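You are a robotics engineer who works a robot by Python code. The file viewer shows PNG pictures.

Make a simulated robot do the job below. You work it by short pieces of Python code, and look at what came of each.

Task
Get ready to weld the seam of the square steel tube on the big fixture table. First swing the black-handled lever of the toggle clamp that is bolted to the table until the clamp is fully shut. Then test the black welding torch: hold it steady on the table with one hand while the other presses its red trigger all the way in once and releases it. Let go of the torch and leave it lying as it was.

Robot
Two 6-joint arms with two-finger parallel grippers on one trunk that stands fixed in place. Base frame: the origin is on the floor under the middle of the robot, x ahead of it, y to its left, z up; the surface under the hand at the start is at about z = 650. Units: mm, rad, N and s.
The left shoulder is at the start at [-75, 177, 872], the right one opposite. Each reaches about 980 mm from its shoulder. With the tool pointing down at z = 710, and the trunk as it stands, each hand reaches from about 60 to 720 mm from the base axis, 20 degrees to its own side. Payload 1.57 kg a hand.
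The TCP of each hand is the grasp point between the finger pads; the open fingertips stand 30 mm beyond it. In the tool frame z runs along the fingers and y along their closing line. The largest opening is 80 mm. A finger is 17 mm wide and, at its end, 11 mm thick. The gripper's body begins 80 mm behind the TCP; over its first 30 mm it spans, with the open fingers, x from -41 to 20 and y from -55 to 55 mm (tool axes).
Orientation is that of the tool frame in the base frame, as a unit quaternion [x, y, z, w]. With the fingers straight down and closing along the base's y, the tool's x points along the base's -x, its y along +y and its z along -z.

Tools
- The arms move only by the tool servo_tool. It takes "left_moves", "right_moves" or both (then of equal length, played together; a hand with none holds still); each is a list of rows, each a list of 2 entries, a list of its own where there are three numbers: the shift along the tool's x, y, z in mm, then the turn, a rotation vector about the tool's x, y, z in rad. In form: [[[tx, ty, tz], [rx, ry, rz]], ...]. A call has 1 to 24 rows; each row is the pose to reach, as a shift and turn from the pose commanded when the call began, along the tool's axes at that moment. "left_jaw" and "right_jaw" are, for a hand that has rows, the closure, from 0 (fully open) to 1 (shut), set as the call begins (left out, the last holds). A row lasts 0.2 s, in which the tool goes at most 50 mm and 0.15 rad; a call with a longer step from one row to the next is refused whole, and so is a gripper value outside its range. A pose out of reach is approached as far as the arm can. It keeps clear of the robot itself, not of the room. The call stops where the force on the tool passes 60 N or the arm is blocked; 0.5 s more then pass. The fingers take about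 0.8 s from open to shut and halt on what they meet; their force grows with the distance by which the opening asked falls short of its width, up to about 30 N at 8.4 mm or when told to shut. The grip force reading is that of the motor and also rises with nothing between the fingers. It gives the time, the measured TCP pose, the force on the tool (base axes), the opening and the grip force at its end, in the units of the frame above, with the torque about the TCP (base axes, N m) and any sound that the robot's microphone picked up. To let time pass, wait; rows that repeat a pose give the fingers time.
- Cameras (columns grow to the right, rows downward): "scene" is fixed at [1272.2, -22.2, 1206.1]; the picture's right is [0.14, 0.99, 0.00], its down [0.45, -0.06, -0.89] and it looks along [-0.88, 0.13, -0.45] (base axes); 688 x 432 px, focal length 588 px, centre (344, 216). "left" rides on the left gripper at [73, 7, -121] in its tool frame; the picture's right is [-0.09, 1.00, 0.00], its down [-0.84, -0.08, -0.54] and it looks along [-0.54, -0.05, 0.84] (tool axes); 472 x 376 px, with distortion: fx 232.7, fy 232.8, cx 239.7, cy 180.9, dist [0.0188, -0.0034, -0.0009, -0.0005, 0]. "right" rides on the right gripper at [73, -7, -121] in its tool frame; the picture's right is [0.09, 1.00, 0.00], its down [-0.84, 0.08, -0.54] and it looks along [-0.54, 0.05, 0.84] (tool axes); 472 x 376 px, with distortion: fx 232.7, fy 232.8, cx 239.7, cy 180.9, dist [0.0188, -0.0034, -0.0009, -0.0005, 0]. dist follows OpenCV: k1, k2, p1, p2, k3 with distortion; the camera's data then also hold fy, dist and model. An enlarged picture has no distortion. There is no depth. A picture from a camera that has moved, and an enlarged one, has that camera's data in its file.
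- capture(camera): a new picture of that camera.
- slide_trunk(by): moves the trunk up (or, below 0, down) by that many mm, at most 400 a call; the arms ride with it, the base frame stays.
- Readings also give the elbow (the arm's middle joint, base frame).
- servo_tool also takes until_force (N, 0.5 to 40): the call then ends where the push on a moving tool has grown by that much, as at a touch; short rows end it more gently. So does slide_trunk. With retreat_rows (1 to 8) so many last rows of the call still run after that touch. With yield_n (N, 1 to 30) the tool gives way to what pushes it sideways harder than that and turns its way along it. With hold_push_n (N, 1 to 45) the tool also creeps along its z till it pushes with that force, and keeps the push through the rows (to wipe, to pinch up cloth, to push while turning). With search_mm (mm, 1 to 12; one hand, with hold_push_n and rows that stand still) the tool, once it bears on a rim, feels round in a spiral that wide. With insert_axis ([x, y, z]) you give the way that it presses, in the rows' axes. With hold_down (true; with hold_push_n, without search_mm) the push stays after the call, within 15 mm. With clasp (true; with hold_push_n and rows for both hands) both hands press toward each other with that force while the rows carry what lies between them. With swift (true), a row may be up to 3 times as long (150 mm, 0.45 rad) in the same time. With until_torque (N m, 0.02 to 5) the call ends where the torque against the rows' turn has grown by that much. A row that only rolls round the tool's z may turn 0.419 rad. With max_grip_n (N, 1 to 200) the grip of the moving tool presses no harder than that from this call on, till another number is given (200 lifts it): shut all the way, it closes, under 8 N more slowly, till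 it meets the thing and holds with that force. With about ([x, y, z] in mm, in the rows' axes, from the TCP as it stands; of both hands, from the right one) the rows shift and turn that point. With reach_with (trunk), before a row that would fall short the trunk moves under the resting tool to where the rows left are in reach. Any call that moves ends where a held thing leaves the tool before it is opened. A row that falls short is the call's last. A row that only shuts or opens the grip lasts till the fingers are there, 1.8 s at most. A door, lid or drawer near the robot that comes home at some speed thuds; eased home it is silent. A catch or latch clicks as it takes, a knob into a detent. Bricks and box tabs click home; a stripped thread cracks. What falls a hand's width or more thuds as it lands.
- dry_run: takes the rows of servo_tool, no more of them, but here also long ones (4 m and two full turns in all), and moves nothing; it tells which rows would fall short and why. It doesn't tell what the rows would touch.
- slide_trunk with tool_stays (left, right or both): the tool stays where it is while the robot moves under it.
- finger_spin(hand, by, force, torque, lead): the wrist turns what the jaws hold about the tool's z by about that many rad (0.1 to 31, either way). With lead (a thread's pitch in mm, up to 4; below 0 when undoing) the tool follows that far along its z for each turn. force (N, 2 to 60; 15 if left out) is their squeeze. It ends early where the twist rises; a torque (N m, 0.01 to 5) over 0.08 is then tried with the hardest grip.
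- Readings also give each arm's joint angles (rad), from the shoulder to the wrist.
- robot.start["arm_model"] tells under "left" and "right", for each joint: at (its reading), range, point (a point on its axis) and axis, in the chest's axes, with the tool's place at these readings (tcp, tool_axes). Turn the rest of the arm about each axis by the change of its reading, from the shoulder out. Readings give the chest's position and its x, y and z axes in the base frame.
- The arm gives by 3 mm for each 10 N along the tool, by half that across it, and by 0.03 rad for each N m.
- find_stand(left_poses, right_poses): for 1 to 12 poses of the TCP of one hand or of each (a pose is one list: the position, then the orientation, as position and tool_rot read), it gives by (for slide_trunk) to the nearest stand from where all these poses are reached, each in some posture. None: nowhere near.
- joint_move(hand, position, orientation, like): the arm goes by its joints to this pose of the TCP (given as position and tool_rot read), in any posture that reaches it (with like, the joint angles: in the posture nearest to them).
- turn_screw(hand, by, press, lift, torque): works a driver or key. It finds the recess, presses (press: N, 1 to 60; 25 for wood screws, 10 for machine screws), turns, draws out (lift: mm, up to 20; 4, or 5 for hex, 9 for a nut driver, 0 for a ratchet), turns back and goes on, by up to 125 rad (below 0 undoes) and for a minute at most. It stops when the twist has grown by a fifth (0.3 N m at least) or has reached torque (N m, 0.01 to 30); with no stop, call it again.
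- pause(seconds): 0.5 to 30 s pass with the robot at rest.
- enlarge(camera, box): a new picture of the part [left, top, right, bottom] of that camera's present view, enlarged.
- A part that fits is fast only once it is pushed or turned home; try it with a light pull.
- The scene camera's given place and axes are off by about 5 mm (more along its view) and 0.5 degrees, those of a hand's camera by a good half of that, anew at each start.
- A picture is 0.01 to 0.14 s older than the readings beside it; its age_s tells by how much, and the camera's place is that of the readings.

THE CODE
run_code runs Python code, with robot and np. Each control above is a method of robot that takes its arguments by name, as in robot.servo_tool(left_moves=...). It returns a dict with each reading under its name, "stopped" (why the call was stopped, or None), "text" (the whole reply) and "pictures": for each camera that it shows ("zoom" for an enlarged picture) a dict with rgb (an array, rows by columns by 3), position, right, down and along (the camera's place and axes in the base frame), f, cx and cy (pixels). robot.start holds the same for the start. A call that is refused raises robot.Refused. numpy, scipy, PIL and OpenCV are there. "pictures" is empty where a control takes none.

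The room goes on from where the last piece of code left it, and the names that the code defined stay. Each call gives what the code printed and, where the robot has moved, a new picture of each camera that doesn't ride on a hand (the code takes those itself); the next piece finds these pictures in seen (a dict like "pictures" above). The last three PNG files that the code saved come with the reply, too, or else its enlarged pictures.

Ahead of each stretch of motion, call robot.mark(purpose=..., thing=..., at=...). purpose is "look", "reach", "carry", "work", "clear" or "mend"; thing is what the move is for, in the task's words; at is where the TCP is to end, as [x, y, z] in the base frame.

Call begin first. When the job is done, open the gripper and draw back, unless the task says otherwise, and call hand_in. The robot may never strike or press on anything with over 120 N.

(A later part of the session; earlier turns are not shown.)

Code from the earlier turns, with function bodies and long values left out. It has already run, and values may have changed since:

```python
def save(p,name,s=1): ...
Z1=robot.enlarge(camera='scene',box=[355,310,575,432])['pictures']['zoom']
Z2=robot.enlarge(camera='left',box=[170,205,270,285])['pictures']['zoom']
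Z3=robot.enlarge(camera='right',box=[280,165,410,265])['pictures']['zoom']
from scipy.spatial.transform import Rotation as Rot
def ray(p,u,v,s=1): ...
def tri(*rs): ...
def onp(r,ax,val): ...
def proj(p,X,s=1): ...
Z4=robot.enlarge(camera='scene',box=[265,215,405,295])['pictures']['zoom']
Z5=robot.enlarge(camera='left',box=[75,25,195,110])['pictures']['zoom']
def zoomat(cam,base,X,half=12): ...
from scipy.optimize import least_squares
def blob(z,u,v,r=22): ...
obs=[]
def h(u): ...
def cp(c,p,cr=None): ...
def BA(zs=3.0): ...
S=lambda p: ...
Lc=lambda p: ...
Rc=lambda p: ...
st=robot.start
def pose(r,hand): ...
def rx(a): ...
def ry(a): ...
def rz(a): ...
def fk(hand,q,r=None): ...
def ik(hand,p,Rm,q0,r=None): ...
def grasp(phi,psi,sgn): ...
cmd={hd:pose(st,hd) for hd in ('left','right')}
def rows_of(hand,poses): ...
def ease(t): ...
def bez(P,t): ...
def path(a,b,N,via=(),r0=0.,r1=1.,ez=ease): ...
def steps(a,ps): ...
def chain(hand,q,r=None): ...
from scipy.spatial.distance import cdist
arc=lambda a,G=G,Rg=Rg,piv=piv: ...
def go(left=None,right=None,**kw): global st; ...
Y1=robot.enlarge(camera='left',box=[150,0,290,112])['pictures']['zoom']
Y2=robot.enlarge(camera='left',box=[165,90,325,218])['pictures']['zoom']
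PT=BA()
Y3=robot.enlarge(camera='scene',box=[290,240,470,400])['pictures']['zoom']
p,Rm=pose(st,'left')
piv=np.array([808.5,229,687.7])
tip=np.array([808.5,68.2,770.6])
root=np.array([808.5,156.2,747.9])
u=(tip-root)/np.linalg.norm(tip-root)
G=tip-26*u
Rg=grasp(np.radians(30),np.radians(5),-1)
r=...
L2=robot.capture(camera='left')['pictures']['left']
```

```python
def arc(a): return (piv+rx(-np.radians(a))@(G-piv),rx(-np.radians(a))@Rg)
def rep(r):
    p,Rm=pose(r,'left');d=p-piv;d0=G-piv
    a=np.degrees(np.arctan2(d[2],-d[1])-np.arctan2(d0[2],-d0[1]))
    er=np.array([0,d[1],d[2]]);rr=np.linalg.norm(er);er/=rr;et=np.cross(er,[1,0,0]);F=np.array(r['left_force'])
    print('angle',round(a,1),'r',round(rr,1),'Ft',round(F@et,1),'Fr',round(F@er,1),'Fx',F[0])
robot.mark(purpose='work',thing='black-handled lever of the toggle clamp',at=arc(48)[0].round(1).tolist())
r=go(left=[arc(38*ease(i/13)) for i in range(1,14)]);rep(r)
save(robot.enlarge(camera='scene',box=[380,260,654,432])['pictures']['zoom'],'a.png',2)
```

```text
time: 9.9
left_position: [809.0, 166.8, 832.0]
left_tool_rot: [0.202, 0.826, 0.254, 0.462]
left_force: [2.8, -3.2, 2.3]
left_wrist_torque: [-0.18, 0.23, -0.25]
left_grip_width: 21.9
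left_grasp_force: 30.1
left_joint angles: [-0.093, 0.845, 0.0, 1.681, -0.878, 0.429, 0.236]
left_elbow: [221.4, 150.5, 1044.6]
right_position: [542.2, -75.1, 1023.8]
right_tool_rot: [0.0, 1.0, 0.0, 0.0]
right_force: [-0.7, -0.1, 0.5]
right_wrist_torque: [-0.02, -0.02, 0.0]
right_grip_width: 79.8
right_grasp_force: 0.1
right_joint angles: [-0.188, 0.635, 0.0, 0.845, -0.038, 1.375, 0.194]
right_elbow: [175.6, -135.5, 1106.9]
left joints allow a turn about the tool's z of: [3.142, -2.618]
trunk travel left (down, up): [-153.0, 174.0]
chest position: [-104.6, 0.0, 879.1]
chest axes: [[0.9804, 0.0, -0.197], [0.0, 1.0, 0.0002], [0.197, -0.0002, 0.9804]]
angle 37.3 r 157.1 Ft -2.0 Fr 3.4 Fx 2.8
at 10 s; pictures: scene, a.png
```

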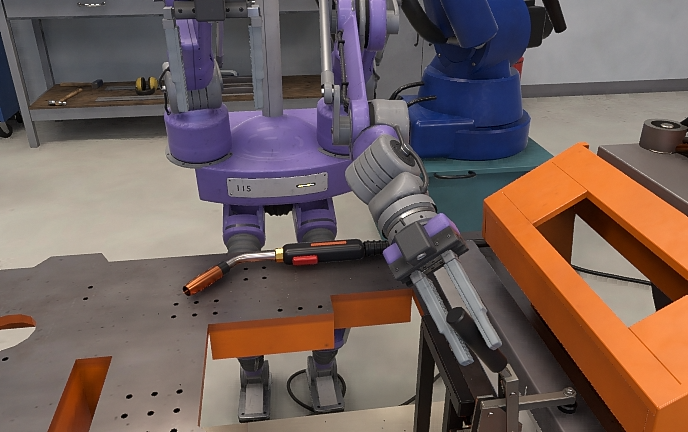

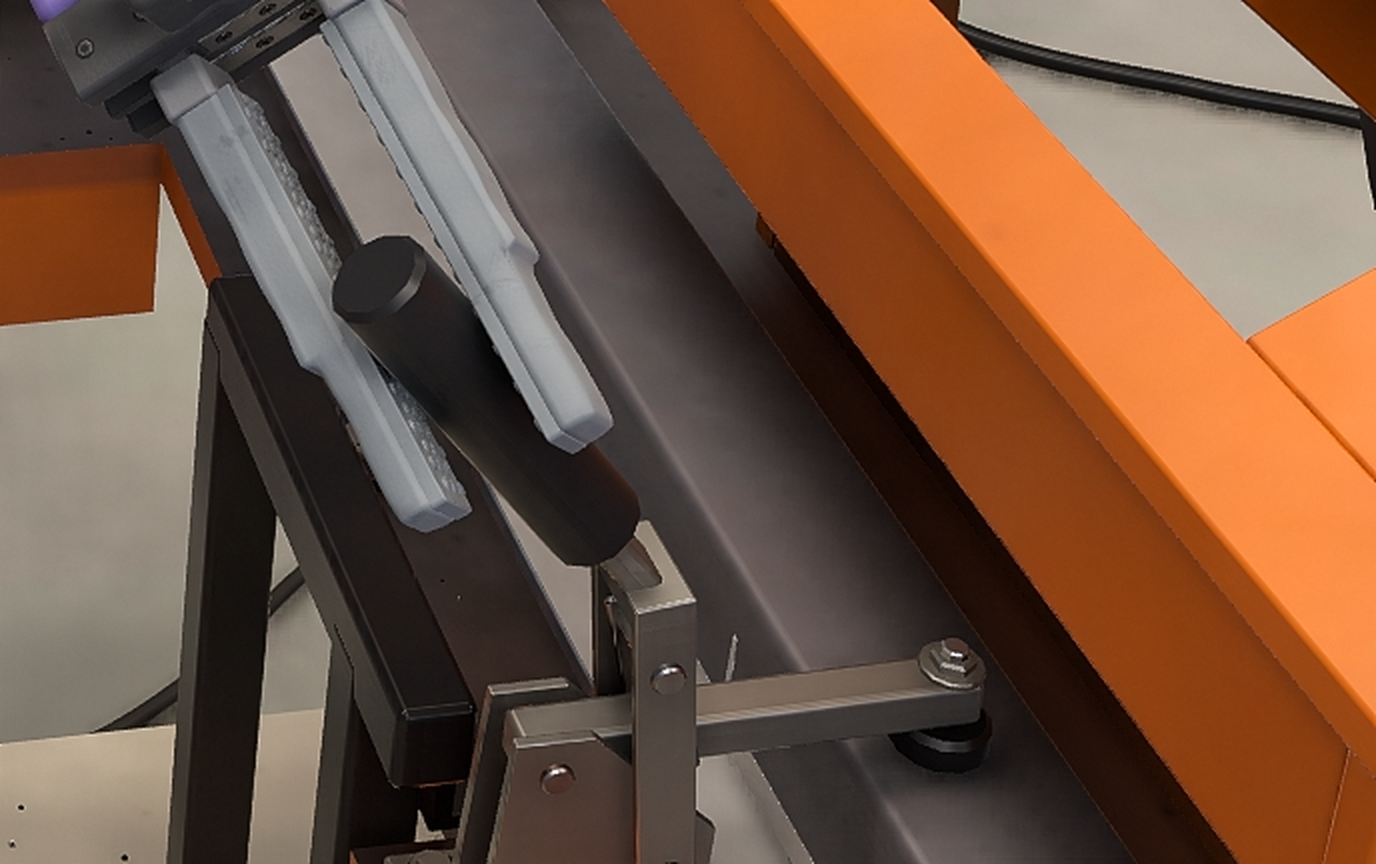

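```python
r=go(left=[arc(38+0.75*i) for i in range(1,25)],until_force=25);rep(r)
W1=robot.enlarge(camera='scene',box=[400,280,642,432])['pictures']['zoom'];save(W1,'a.png',2)
L3=robot.capture(camera='left')['pictures']['left'];save(L3,'l.png',2)
```

```text
time: 12.6
left_position: [809.3, 173.0, 835.1]
left_tool_rot: [0.182, 0.835, 0.22, 0.471]
left_force: [0.8, -7.1, -6.9]
left_wrist_torque: [0.34, 0.01, -0.02]
left_grip_width: 22.3
left_grasp_force: 30.5
left_joint angles: [-0.07, 0.831, 0.0, 1.676, -0.754, 0.393, 0.187]
left_elbow: [216.9, 159.4, 1047.8]
right_position: [542.2, -75.8, 1023.1]
right_tool_rot: [0.0, 1.0, 0.0, 0.0]
right_force: [-1.0, 0.3, 0.6]
right_wrist_torque: [-0.01, 0.01, 0.03]
right_grip_width: 79.8
right_grasp_force: 0.1
right_joint angles: [-0.188, 0.635, 0.0, 0.845, -0.038, 1.375, 0.194]
right_elbow: [175.6, -135.5, 1106.9]
left joints allow a turn about the tool's z of: [3.142, -2.793]
trunk travel left (down, up): [-153.0, 174.0]
chest position: [-103.9, 0.1, 878.5]
chest axes: [[0.9803, 0.0002, -0.1975], [0.0, 1.0, 0.0007], [0.1975, -0.0007, 0.9803]]
stopped in row 11 (left hand): the force on the tool changed by as much as was asked; the commanded pose now lies on the row's line, as far along as the tool got
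angle 39.8 r 157.7 Ft -9.1 Fr -3.9 Fx 0.8
at 13 s; pictures: scene, a.png, l.png
```

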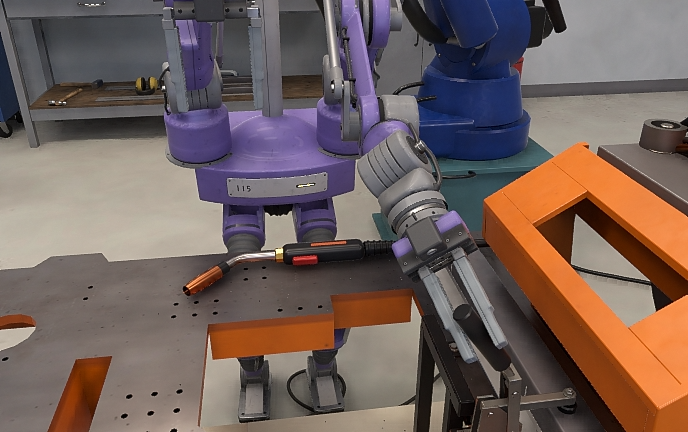

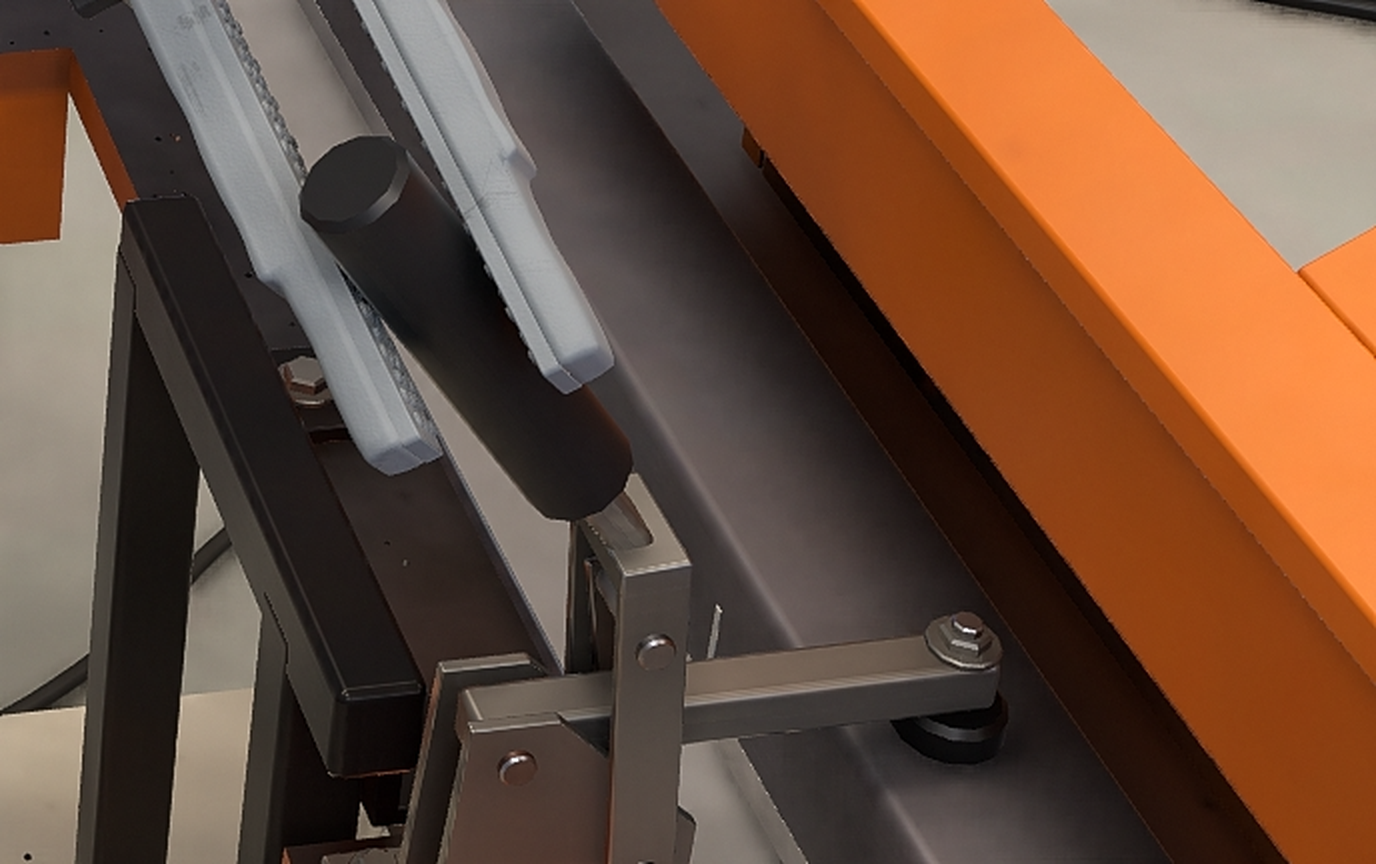

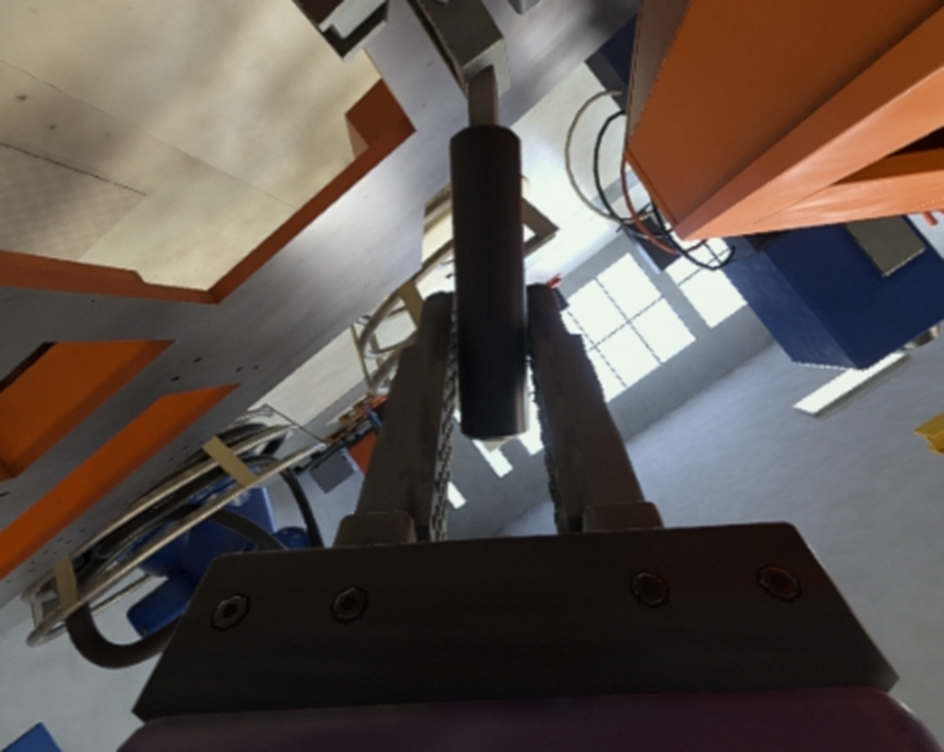

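```python
for x in (820,822):
    print(x,'open mid',onp(ray(S(Z1),786,729,2),0,x),'now mid',onp(ray(S(W1),656,652,2),0,x),'arm piv',onp(ray(S(W1),518,767,2),0,x-4))
W2=robot.enlarge(camera='scene',box=[468,360,583,432])['pictures']['zoom'];save(W2,'a.png',2)
A_=PT['piv'][1:];B_=PT['mid'][1:];C_=PT['link'][1:];D_=onp(ray(S(W1),518,767,2),0,817)[1:]
print(A_,B_,C_,D_)
lb=np.linalg.norm(B_-C_);ld=np.linalg.norm(C_-D_)
Cc=C_.copy()
for a in range(0,58,2):
    Bn=A_+(rx(-np.radians(a))@np.r_[0,B_-A_])[1:]
    Cc=least_squares(lambda c:[np.linalg.norm(c-Bn)-lb,np.linalg.norm(c-D_)-ld],Cc).x
    if a>=34:print(a,Bn,Cc,np.degrees(np.arctan2(*(Cc-D_)[::-1])).round(2))
```

```text
820 open mid [820.   187.25 729.41] now mid [820.   224.41 746.89] arm piv [816.   202.07 716.6 ]
822 open mid [822.   186.3  731.54] now mid [822.   223.29 748.94] arm piv [818.   201.06 718.76]
[228.73 688.56] [186.35 731.27] [213.18 743.76] [201.56 717.68]
34 [217.47 747.67] [229.95 720.82] 6.32
36 [219.54 748.03] [230.   720.33] 5.33
38 [221.63 748.31] [230.03 719.93] 4.52
40 [223.72 748.52] [230.05 719.61] 3.87
42 [225.81 748.66] [230.07 719.37] 3.39
44 [227.91 748.73] [230.08 719.2 ] 3.06
46 [230.01 748.72] [230.08 719.12] 2.89
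48 [232.11 748.64] [230.08 719.1 ] 2.86
50 [234.2  748.48] [230.08 719.17] 3.0
52 [236.29 748.25] [230.07 719.31] 3.29
54 [238.37 747.95] [230.06 719.54] 3.75
56 [240.44 747.58] [230.04 719.87] 4.4
at 13 s; pictures: a.png
```

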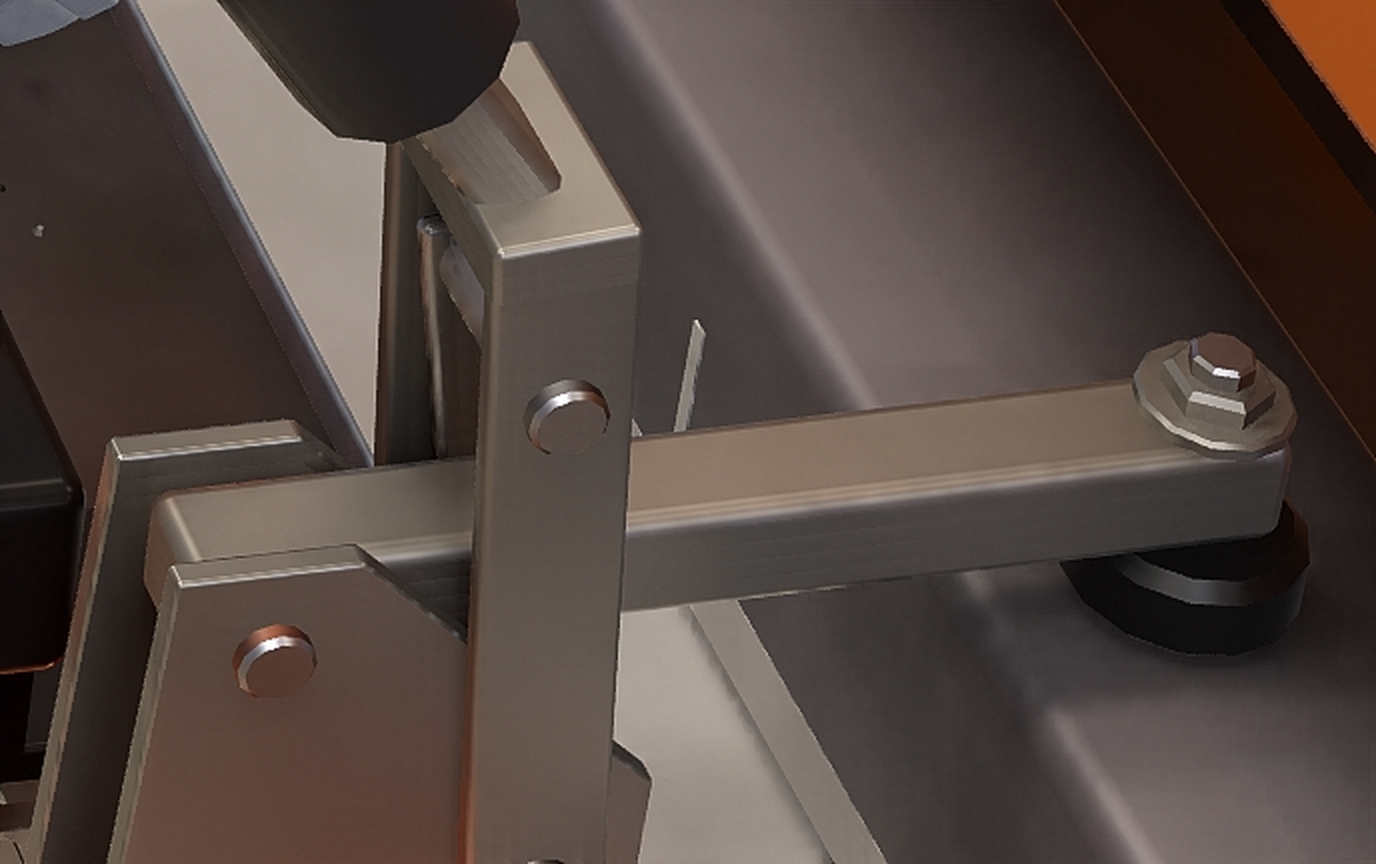

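```python
p,Rm=pose(st,'left')
rv=Rot.from_matrix(Rm@Rg.T).as_rotvec();print(np.degrees(rv))
F=np.array(st['left_force']);T=np.array(st['left_wrist_torque'])
cmd['left']=(p-0.15*F,Rot.from_rotvec(-0.03*T).as_matrix()@Rm)
a_rot=-np.degrees(Rot.from_matrix(cmd['left'][1]@Rg.T).as_rotvec()[0])
N=13
ps=[(arc(40.3+(50-40.3)*i/N)[0],arc(a_rot+(47-a_rot)*i/N)[1]) for i in range(1,N+1)]
r=go(left=ps,until_force=38);rep(r)
W1=robot.enlarge(camera='scene',box=[400,280,642,432])['pictures']['zoom'];save(W1,'a.png',2)
W3=robot.enlarge(camera='scene',box=[468,360,583,432])['pictures']['zoom'];save(W3,'b.png',2)
```

```text
[-42.82   0.16  -0.73]
time: 15.7
left_position: [809.9, 179.7, 837.0]
left_tool_rot: [0.166, 0.842, 0.191, 0.477]
left_force: [-3.7, -39.8, -17.1]
left_wrist_torque: [0.4, -0.06, -0.15]
left_grip_width: 22.4
left_grasp_force: 30.0
left_joint angles: [-0.045, 0.819, 0.0, 1.669, -0.607, 0.363, 0.106]
left_elbow: [218.1, 164.6, 1052.0]
right_position: [543.3, -78.3, 1024.0]
right_tool_rot: [0.0, 1.0, 0.002, -0.001]
right_force: [0.0, -0.5, 0.5]
right_wrist_torque: [-0.03, 0.01, 0.01]
right_grip_width: 79.8
right_grasp_force: 0.0
right_joint angles: [-0.188, 0.635, 0.0, 0.845, -0.038, 1.375, 0.194]
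right_elbow: [175.6, -135.5, 1106.9]
left joints allow a turn about the tool's z of: [2.967, -2.967]
trunk travel left (down, up): [-153.0, 174.0]
chest position: [-103.4, -2.4, 878.0]
chest axes: [[0.9802, 0.0006, -0.1981], [0.0, 1.0, 0.0032], [0.1981, -0.0032, 0.9802]]
angle 42.3 r 157.2 Ft -43.2 Fr -3.8 Fx -3.7
at 16 s; pictures: scene, a.png, b.png
```

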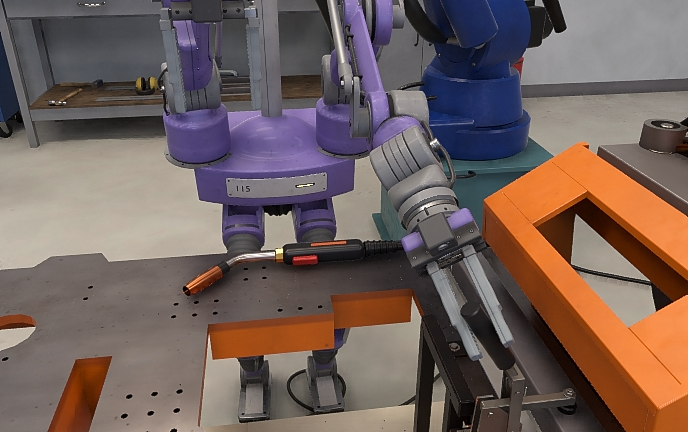

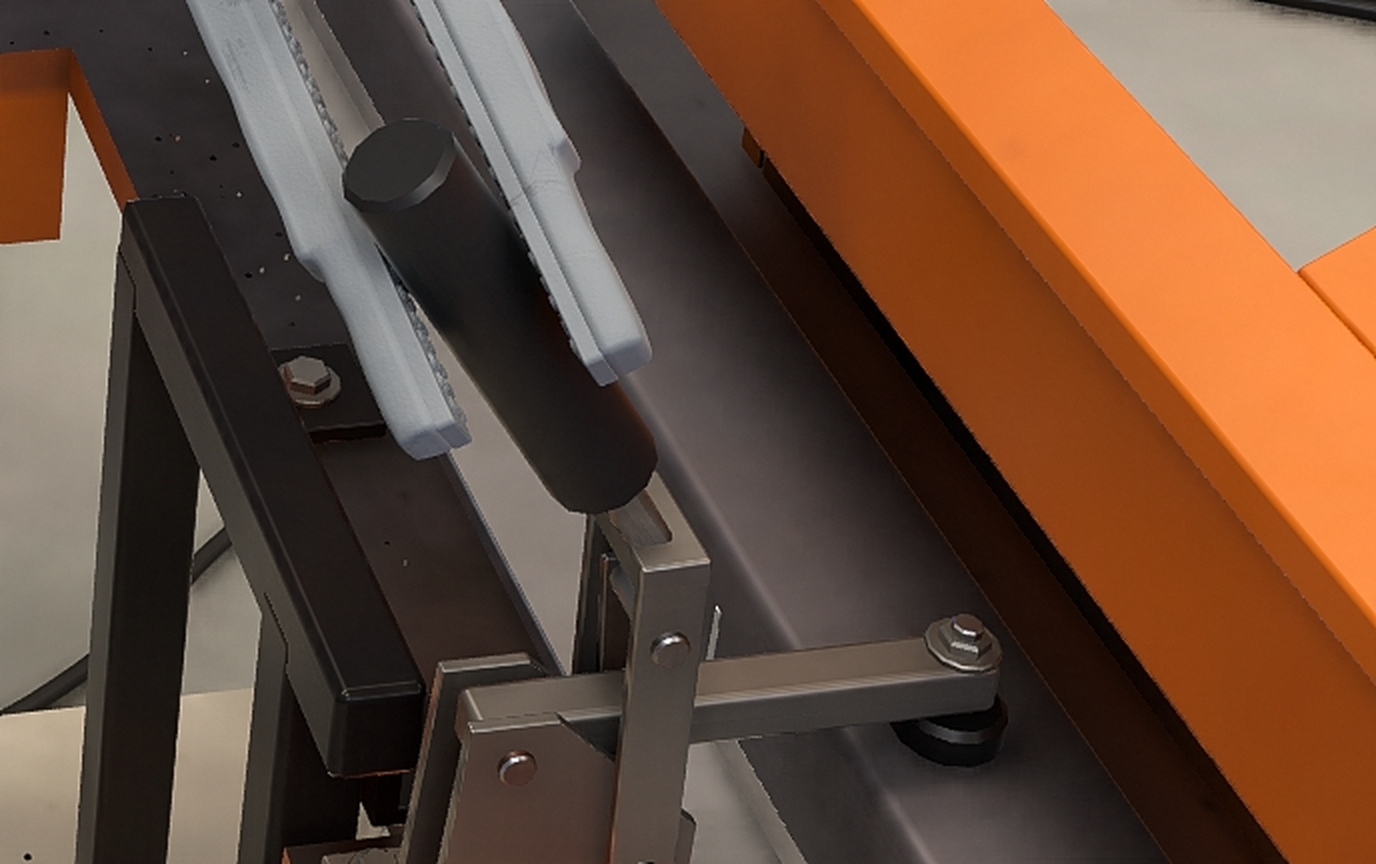

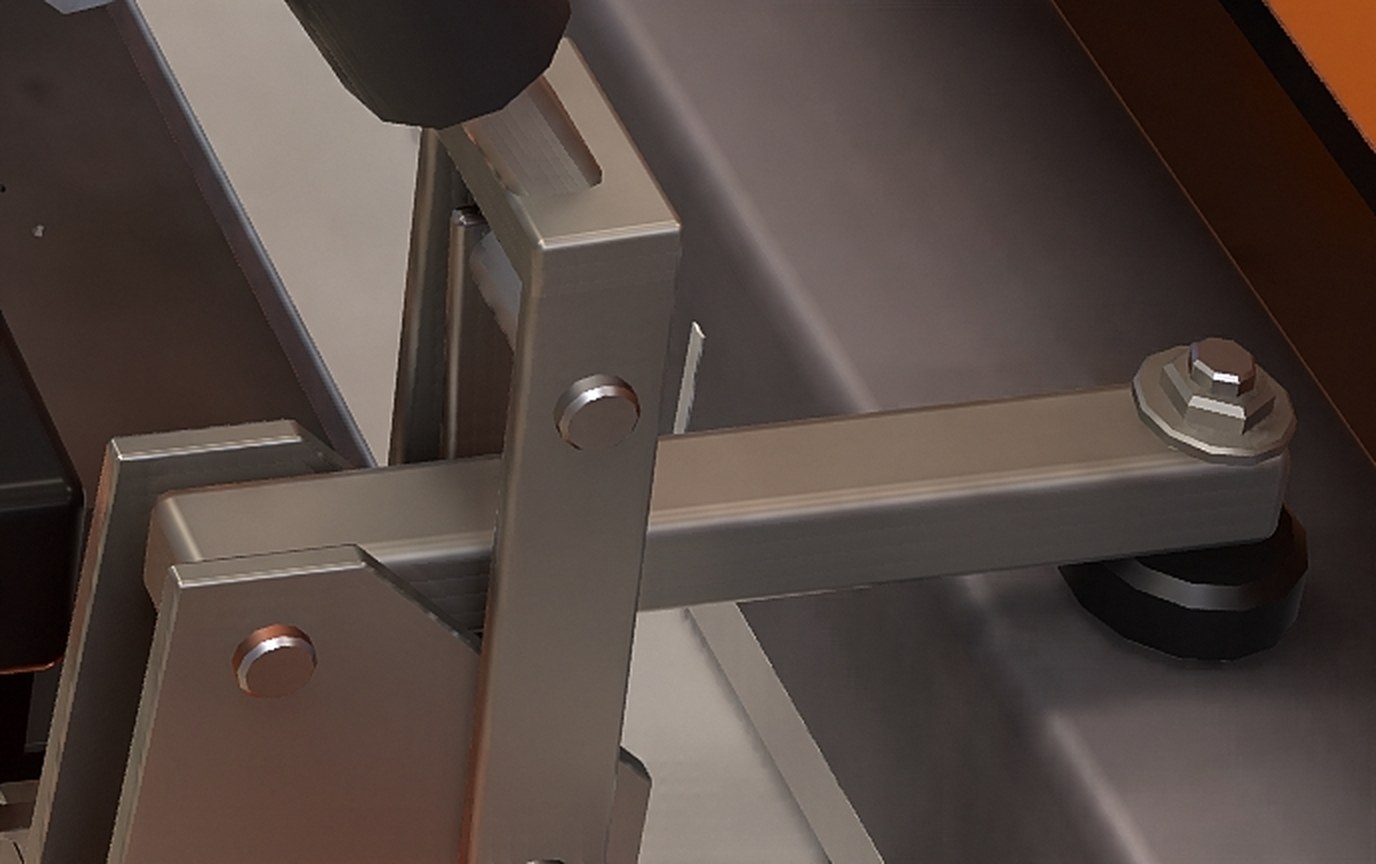

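```python
N=4
ps=[(arc(50+2.3*i/N)[0],arc(47+0.5*i/N)[1]) for i in range(1,N+1)]
r=go(left=ps,until_force=14);rep(r)
W4=robot.enlarge(camera='scene',box=[468,360,583,432])['pictures']['zoom'];save(W4,'b.png',2)
```

```text
time: 16.6
left_position: [809.0, 191.7, 840.7]
left_tool_rot: [0.159, 0.844, 0.189, 0.476]
left_force: [2.6, -2.9, 0.0]
left_wrist_torque: [-0.19, 0.29, -0.16]
left_grip_width: 21.6
left_grasp_force: 30.1
left_joint angles: [-0.033, 0.819, 0.0, 1.656, -0.588, 0.365, 0.096]
left_elbow: [215.9, 164.8, 1053.6]
right_position: [541.2, -76.2, 1025.6]
right_tool_rot: [0.0, 1.0, 0.001, -0.001]
right_force: [0.4, 0.7, -0.3]
right_wrist_torque: [0.0, -0.01, -0.03]
right_grip_width: 79.8
right_grasp_force: 0.1
right_joint angles: [-0.188, 0.635, 0.0, 0.846, -0.038, 1.375, 0.194]
right_elbow: [174.0, -136.7, 1104.8]
left joints allow a turn about the tool's z of: [3.142, -2.793]
trunk travel left (down, up): [-154.0, 174.0]
chest position: [-104.0, 0.0, 878.3]
chest axes: [[0.9804, 0.0002, -0.1971], [-0.0001, 1.0, 0.0004], [0.1971, -0.0004, 0.9804]]
stopped in row 2 (left hand): the force on the tool changed by as much as was asked; the commanded pose now lies on the row's line, as far along as the tool got
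angle 46.9 r 157.5 Ft -2.8 Fr 0.7 Fx 2.6
at 17 s; pictures: scene, b.png
```

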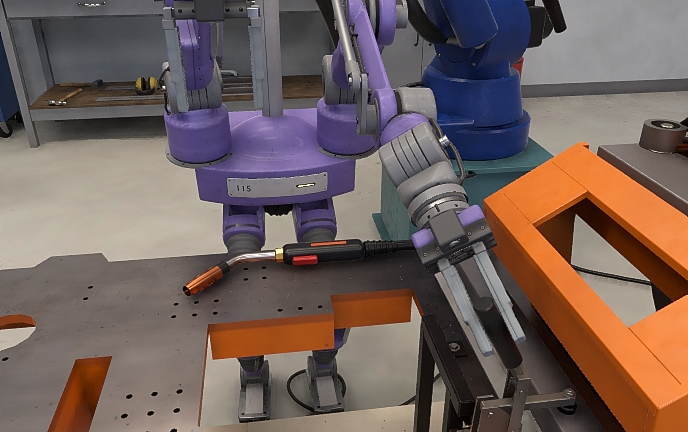

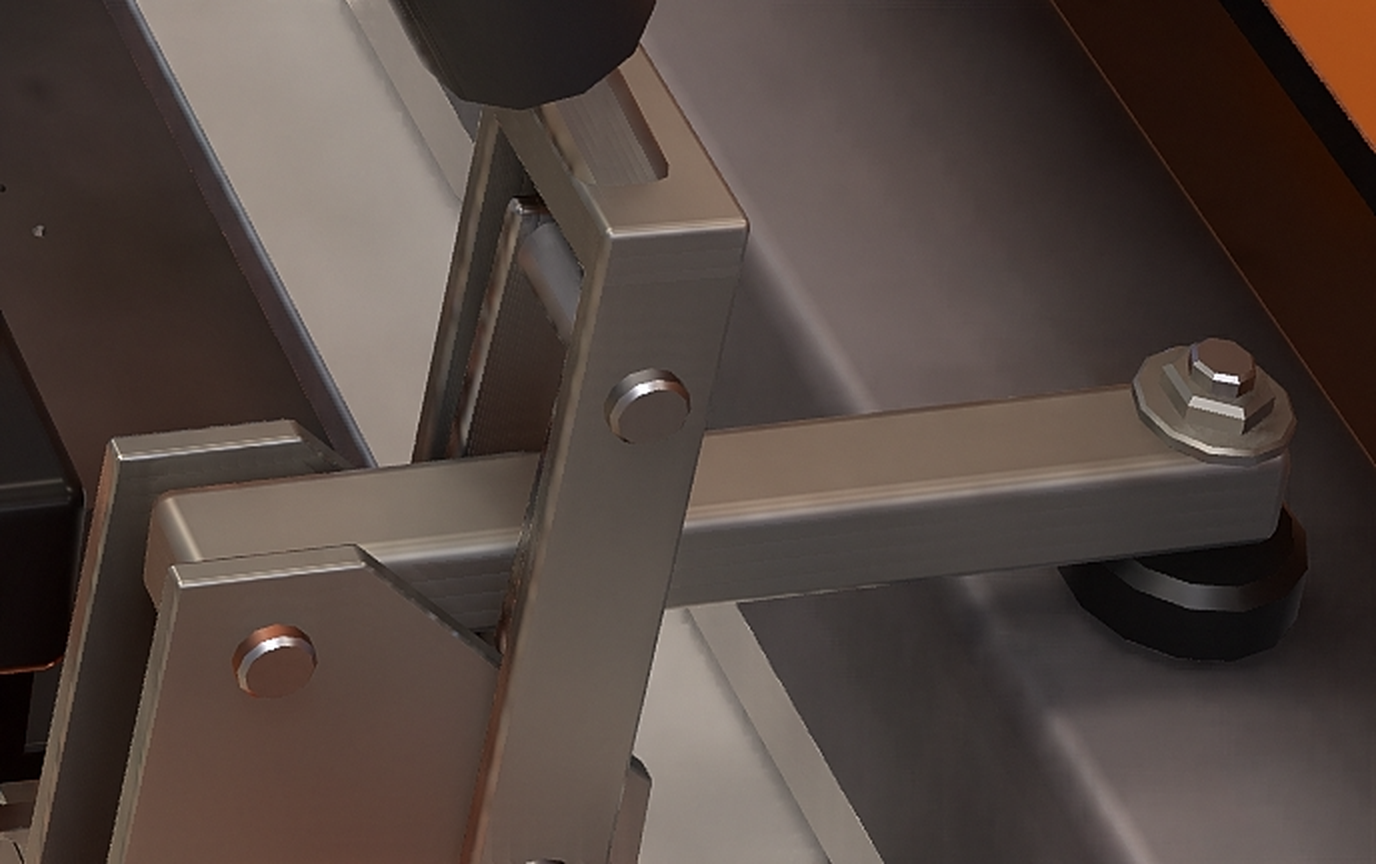

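```python
p,Rm=pose(st,'left')
F=np.array(st['left_force']);T=np.array(st['left_wrist_torque'])
print(np.degrees(Rot.from_matrix(Rm@Rg.T).as_rotvec()), p, arc(47.2)[0])
cmd['left']=(p-0.15*F,Rot.from_rotvec(-0.03*T).as_matrix()@Rm)
N=4
ps=[(arc(47.1+2.6*i/N)[0],arc(47.3+0.5*i/N)[1]) for i in range(1,N+1)]
r=go(left=ps,until_force=25);rep(r)
W5=robot.enlarge(camera='scene',box=[468,360,583,432])['pictures']['zoom'];save(W5,'b.png',2)
```

```text
[-47.36  -0.01  -0.14] [809.  191.7 840.7] [808.5  192.91 839.12]
time: 17.6
left_position: [808.9, 191.7, 840.6]
left_tool_rot: [0.159, 0.847, 0.186, 0.472]
left_force: [4.9, -15.1, 0.7]
left_wrist_torque: [0.21, -0.04, 0.01]
left_grip_width: 21.6
left_grasp_force: 30.0
left_joint angles: [-0.03, 0.82, 0.0, 1.649, -0.555, 0.368, 0.066]
left_elbow: [215.9, 168.3, 1051.6]
right_position: [542.4, -76.8, 1024.1]
right_tool_rot: [0.0, 1.0, 0.002, -0.001]
right_force: [-0.7, 0.2, 0.0]
right_wrist_torque: [0.01, 0.0, 0.04]
right_grip_width: 79.8
right_grasp_force: 0.1
right_joint angles: [-0.188, 0.635, 0.0, 0.846, -0.038, 1.375, 0.194]
right_elbow: [176.4, -138.3, 1101.6]
left joints allow a turn about the tool's z of: [2.967, -2.967]
trunk travel left (down, up): [-154.0, 174.0]
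chest position: [-103.9, -0.9, 878.8]
chest axes: [[0.9804, 0.0002, -0.1972], [0.0001, 1.0, 0.0014], [0.1972, -0.0014, 0.9804]]
angle 46.9 r 157.4 Ft -14.5 Fr 4.3 Fx 4.9
at 18 s; pictures: scene, b.png
```

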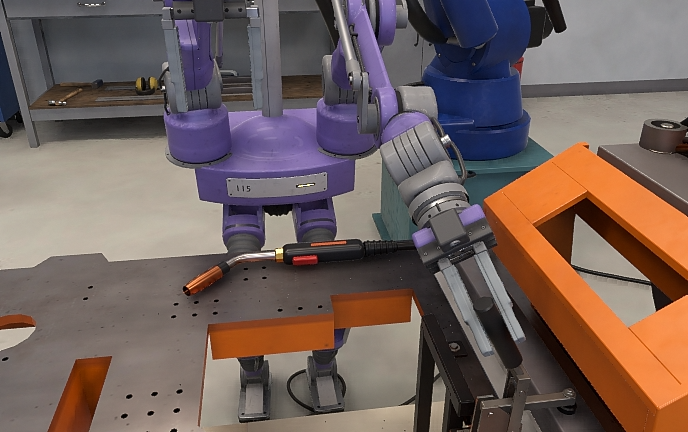

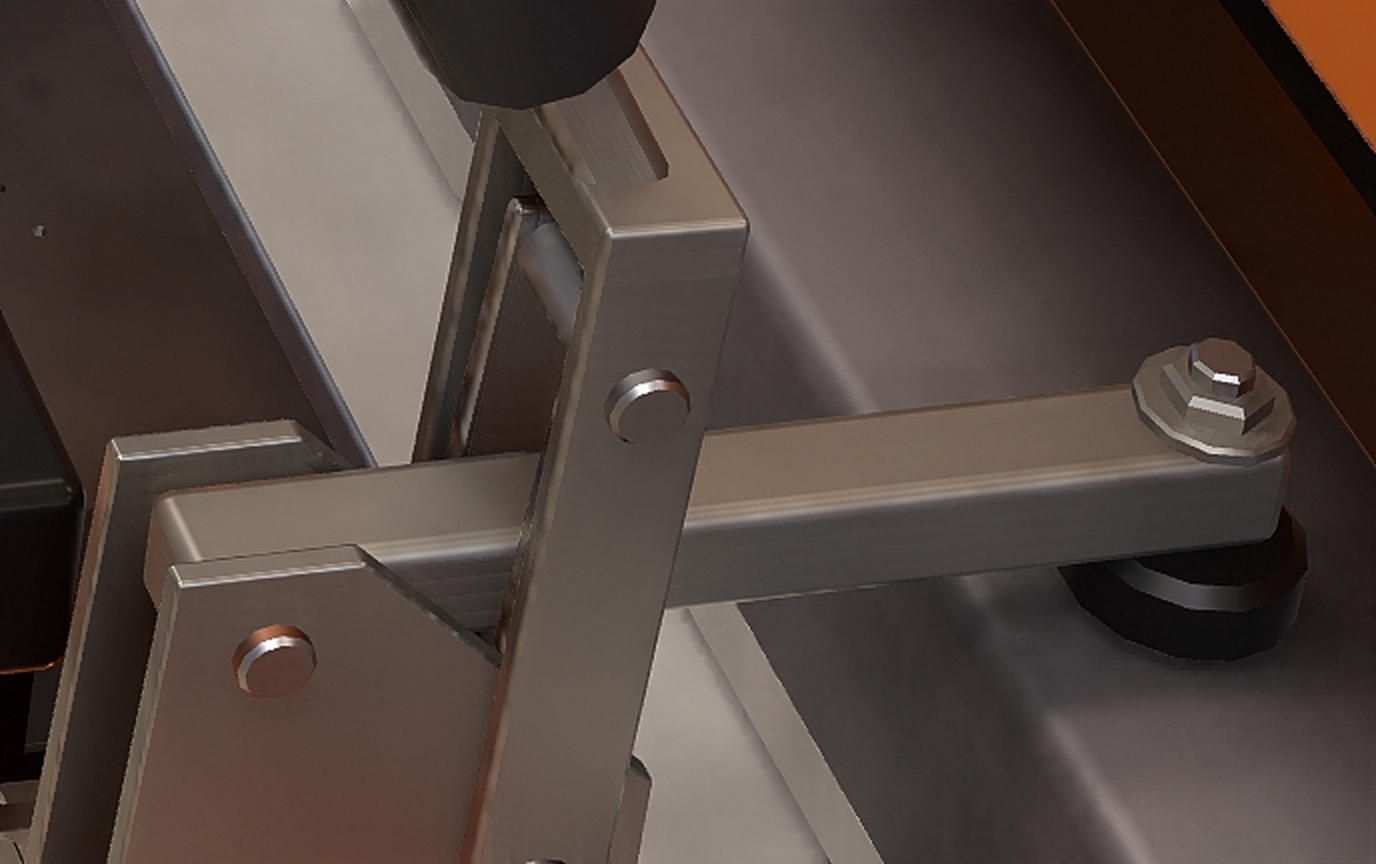

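```python
print([PT[k] for k in ('lab1','lab2','lab3','lab4')])
print('trig L',tri(ray(S(Z4),274,497,2),ray(Lc(Z5),276,492,2)),'R',tri(ray(S(Z4),518,484,2),ray(Lc(Z5),457,478,2)))
print([onp(ray(Lc(Z5),*q,2),2,z) for q,z in [((295,503),670),((440,489),670),((240,454),672),((740,403),672),((180,279),660),((700,223),660)]])
RL=rx(np.radians(-18))@np.array([[0,1,0],[1,0,0],[0,0,-1.]]).T
RR=ry(np.radians(7))@rx(np.radians(22))@np.array([[0,-1,0],[-1,0,0],[0,0,-1.]]).T
print(RL,RR)
xc=348.3
tipL=np.array([xc,79,657.]);HL=tipL-30*RL[:,2]
tipR=np.array([379.5+11+9,36,658.]);HR=tipR-30*RR[:,2]
preL=(HL-75*RL[:,2],RL);preR=(HR-75*RR[:,2],RR)
print(HL,HR,preL[0],preR[0])
pm,Rmm=pose(st,'left')
rest=(arc(46.9)[0]+[0,0,1],arc(47.3)[1])
back=(rest[0]+[-65,-4,8],rest[1])
PC=[rest]*3+path(rest,back,5)
PL=path(back,preL,17,via=[[520,140,850]]);PR=path(cmd['right'],preR,17,via=[[440,-45,880]])
print(steps(back,PL),steps(cmd['right'],PR))
ql=np.array(st['left_joint angles']);qr=np.array(st['right_joint angles'])
for a,b in zip(PL+[(HL,RL)],PR+[(HR,RR)]):
    ql,e=ik('left',*a,ql);qr,e2=ik('right',*b,qr)
    print(a[0].round(),ql,qr,round(e+e2,1),'d',cdist(chain('left',ql),chain('right',qr)).min().round(),'cam',(a[0]+a[1]@[73,7,-121]).round(),'w6',fk('left',ql)[0][2].round())
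print(robot.dry_run(left_moves=rows_of('left',[back]+PL+[(HL,RL)]*2),right_moves=rows_of('right',[cmd['right']]+PR+[(HR,RR),(HR-[25,0,0],RR)]))['text'])
```

```text
[array([344.28,  44.86, 682.36]), array([352.26,  44.64, 682.35]), array([343.98, 109.16, 682.54]), array([351.86, 108.81, 682.27])]
trig L (array([376.59,   9.29, 667.39]), [0.4, 0.4]) R (array([377.36,  53.84, 666.29]), [0.4, 0.4])
[array([379.06,  13.99, 670.  ]), array([379.09,  50.87, 670.  ]), array([366.74,   5.93, 672.  ]), array([366.4 , 130.04, 672.  ]), array([329.35,   0.43, 660.  ]), array([328.93, 126.9 , 660.  ])]
[[ 0.    1.    0.  ]
 [ 0.95  0.   -0.31]
 [-0.31  0.   -0.95]] [[-0.05 -0.99 -0.11]
 [-0.93  0.    0.37]
 [-0.37  0.12 -0.92]]
[348.3   88.27 685.53] [402.89  24.76 685.61] [348.3  111.45 756.86] [411.36  -3.33 754.63]
(np.float64(38.0830427127628), 0.13832777233045643) (np.float64(28.676125007828336), 0.1465068602364269)
[740. 187. 848.] [-0.04  0.59  0.    1.83 -0.58  0.37  0.08] [-0.19  0.6   0.    0.89 -0.04  1.37  0.18] 0.0 d 229.0 cam [600. 207. 856.] w6 [550. 152. 954.]
[728. 185. 848.] [-0.04  0.56  0.    1.85 -0.49  0.37 -0.03] [-0.19  0.53  0.    0.98 -0.03  1.37  0.14] 0.0 d 229.0 cam [589. 209. 859.] w6 [540. 155. 958.]
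[710. 181. 848.] [-0.03  0.51  0.    1.87 -0.34  0.38 -0.2 ] [-0.19  0.45  0.    1.07 -0.01  1.36  0.08] 0.0 d 229.0 cam [573. 212. 864.] w6 [525. 159. 964.]
[686. 176. 847.] [-0.02  0.45  0.    1.89 -0.17  0.41 -0.42] [-0.19  0.38  0.    1.17  0.01  1.34 -0.01] 0.0 d 231.0 cam [552. 216. 870.] w6 [505. 165. 972.]
[657. 170. 845.] [-0.01  0.38  0.    1.91  0.01  0.46 -0.64] [-0.19  0.32  0.    1.27  0.04  1.33 -0.12] 0.0 d 232.0 cam [528. 220. 876.] w6 [483. 172. 980.]
[624. 163. 842.] [ 0.01  0.31  0.    1.92  0.16  0.54 -0.85] [-0.19  0.26  0.    1.37  0.07  1.32 -0.25] 0.0 d 229.0 cam [503. 225. 882.] w6 [460. 179. 988.]
[588. 156. 837.] [ 0.02  0.24  0.    1.93  0.26  0.63 -1.02] [-0.19  0.22  0.    1.46  0.11  1.32 -0.4 ] 0.0 d 221.0 cam [478. 229. 887.] w6 [438. 186. 995.]
[551. 148. 830.] [ 0.03  0.19  0.    1.94  0.33  0.74 -1.16] [-0.19  0.2   0.    1.56  0.16  1.32 -0.55] 0.0 d 205.0 cam [454. 232. 890.] w6 [ 418.  191. 1000.]
[515. 141. 822.] [ 0.04  0.14  0.    1.96  0.37  0.85 -1.28] [-0.18  0.19  0.    1.65  0.2   1.32 -0.7 ] 0.0 d 185.0 cam [432. 234. 890.] w6 [ 401.  195. 1003.]
[480. 135. 812.] [ 0.05  0.11  0.    1.97  0.38  0.96 -1.37] [-0.18  0.19  0.    1.73  0.24  1.34 -0.85] 0.0 d 162.0 cam [413. 234. 888.] w6 [ 387.  196. 1002.]
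[447. 129. 801.] [ 0.05  0.08  0.    2.    0.38  1.07 -1.45] [-0.18  0.21  0.    1.81  0.27  1.35 -0.99] 0.0 d 140.0 cam [397. 233. 883.] w6 [376. 196. 998.]
[419. 124. 790.] [ 0.04  0.07  0.    2.02  0.37  1.16 -1.51] [-0.18  0.23  0.    1.88  0.3   1.37 -1.12] 0.0 d 125.0 cam [384. 231. 876.] w6 [367. 193. 992.]
[394. 119. 780.] [ 0.04  0.07  0.    2.05  0.36  1.24 -1.56] [-0.18  0.26  0.    1.94  0.33  1.39 -1.22] 0.0 d 115.0 cam [374. 227. 869.] w6 [360. 190. 985.]
[374. 116. 770.] [ 0.03  0.07  0.    2.08  0.35  1.3  -1.6 ] [-0.18  0.28  0.    1.98  0.34  1.41 -1.31] 0.0 d 111.0 cam [366. 224. 861.] w6 [355. 186. 978.]
[360. 113. 763.] [ 0.02  0.07  0.    2.11  0.33  1.35 -1.62] [-0.19  0.31  0.    2.01  0.36  1.42 -1.37] 0.0 d 111.0 cam [360. 221. 855.] w6 [351. 183. 972.]
[351. 112. 758.] [ 0.01  0.08  0.    2.12  0.33  1.38 -1.64] [-0.19  0.32  0.    2.03  0.36  1.43 -1.41] 0.0 d 111.0 cam [356. 219. 851.] w6 [349. 180. 968.]
[348. 111. 757.] [ 0.01  0.08  0.    2.13  0.32  1.39 -1.64] [-0.19  0.32  0.    2.04  0.37  1.43 -1.42] 0.0 d 112.0 cam [355. 218. 849.] w6 [348. 179. 966.]
[348.  88. 686.] [-0.05  0.26  0.    2.37  0.31  1.37 -1.59] [-0.24  0.46  0.    2.23  0.36  1.41 -1.37] 0.0 d 67.0 cam [355. 195. 778.] w6 [348. 156. 895.]
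every row is in reach
at 18 s; pictures: scene
```

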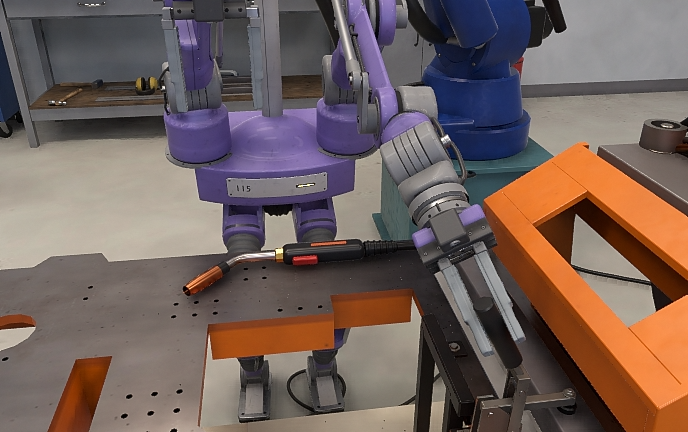

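```python
PL=path(back,preL,18,via=[[520,128,850]]);PR=path(cmd['right'],preR,18,via=[[440,-45,880]])
robot.mark(purpose='clear',thing='black-handled lever of the toggle clamp',at=back[0].round(1).tolist())
r=go(left=[rest]*4+path(rest,back,5),left_jaw=0.22)
assert not r['stopped'] and r['left_grip_width']>55 and np.linalg.norm(r['left_force'])<4
W6=robot.enlarge(camera='scene',box=[468,360,583,432])['pictures']['zoom'];save(W6,'b.png',1)
print('diff',np.abs(W6['rgb'].astype(float)-W5['rgb']).mean())
print('pose err',pose(r,'left')[0]-cmd['left'][0],Rot.from_matrix(pose(r,'left')[1]@cmd['left'][1].T).as_rotvec()*1000)
robot.mark(purpose='reach',thing='black welding torch',at=HL.round(1).tolist())
r=go(left=PL,right=PR,right_jaw=1.0)
L4=robot.capture(camera='left')['pictures']['left'];save(L4,'l.png',2)
R4=robot.capture(camera='right')['pictures']['right'];save(R4,'r.png',2)
```

```text
time: 19.8
left_position: [742.1, 187.8, 848.1]
left_tool_rot: [0.157, 0.847, 0.187, 0.472]
left_force: [0.4, 0.4, 0.7]
left_wrist_torque: [-0.02, 0.01, 0.01]
left_grip_width: 63.0
left_grasp_force: 0.1
left_joint angles: [-0.04, 0.599, 0.0, 1.824, -0.588, 0.377, 0.101]
left_elbow: [170.7, 169.7, 1108.7]
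right_position: [540.8, -74.6, 1024.3]
right_tool_rot: [0.0, 1.0, 0.001, -0.001]
right_force: [-0.4, 0.4, 0.1]
right_wrist_torque: [-0.02, 0.0, 0.0]
right_grip_width: 79.8
right_grasp_force: 0.1
right_joint angles: [-0.188, 0.635, 0.0, 0.845, -0.038, 1.375, 0.194]
right_elbow: [176.4, -138.3, 1101.6]
left joints allow a turn about the tool's z of: [3.142, -2.793]
trunk travel left (down, up): [-154.0, 174.0]
chest position: [-103.6, 0.0, 877.7]
chest axes: [[0.9804, 0.0, -0.1968], [0.0, 1.0, 0.0], [0.1968, 0.0, 0.9804]]
diff 2.7408113964254954
pose err [-1.4  -0.32  0.17] [-6.25  8.28  1.8 ]
time: 23.6
left_position: [346.4, 112.9, 758.3]
left_tool_rot: [0.697, 0.699, -0.115, 0.111]
left_force: [-0.1, 0.3, 1.1]
left_wrist_torque: [0.0, 0.0, 0.02]
left_grip_width: 63.0
left_grasp_force: 0.1
left_joint angles: [0.014, 0.077, 0.0, 2.121, 0.328, 1.395, -1.644]
left_elbow: [19.2, 177.2, 1204.1]
right_position: [411.0, -3.6, 754.8]
right_tool_rot: [-0.686, 0.7, 0.177, 0.091]
right_force: [-0.1, -0.2, -0.5]
right_wrist_torque: [-0.02, -0.02, 0.01]
right_grip_width: 0.0
right_grasp_force: 22.5
right_joint angles: [-0.185, 0.319, 0.0, 2.035, 0.363, 1.433, -1.428]
right_elbow: [95.6, -154.8, 1170.4]
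left joints allow a turn about the tool's z of: [1.222, -4.538]
right joints allow a turn about the tool's z of: [4.363, -1.571]
trunk travel left (down, up): [-154.0, 174.0]
chest position: [-103.5, 0.0, 877.7]
chest axes: [[0.9804, 0.0, -0.1969], [0.0, 1.0, 0.0], [0.1969, 0.0, 0.9804]]
at 24 s; pictures: scene, b.png, l.png, r.png
```

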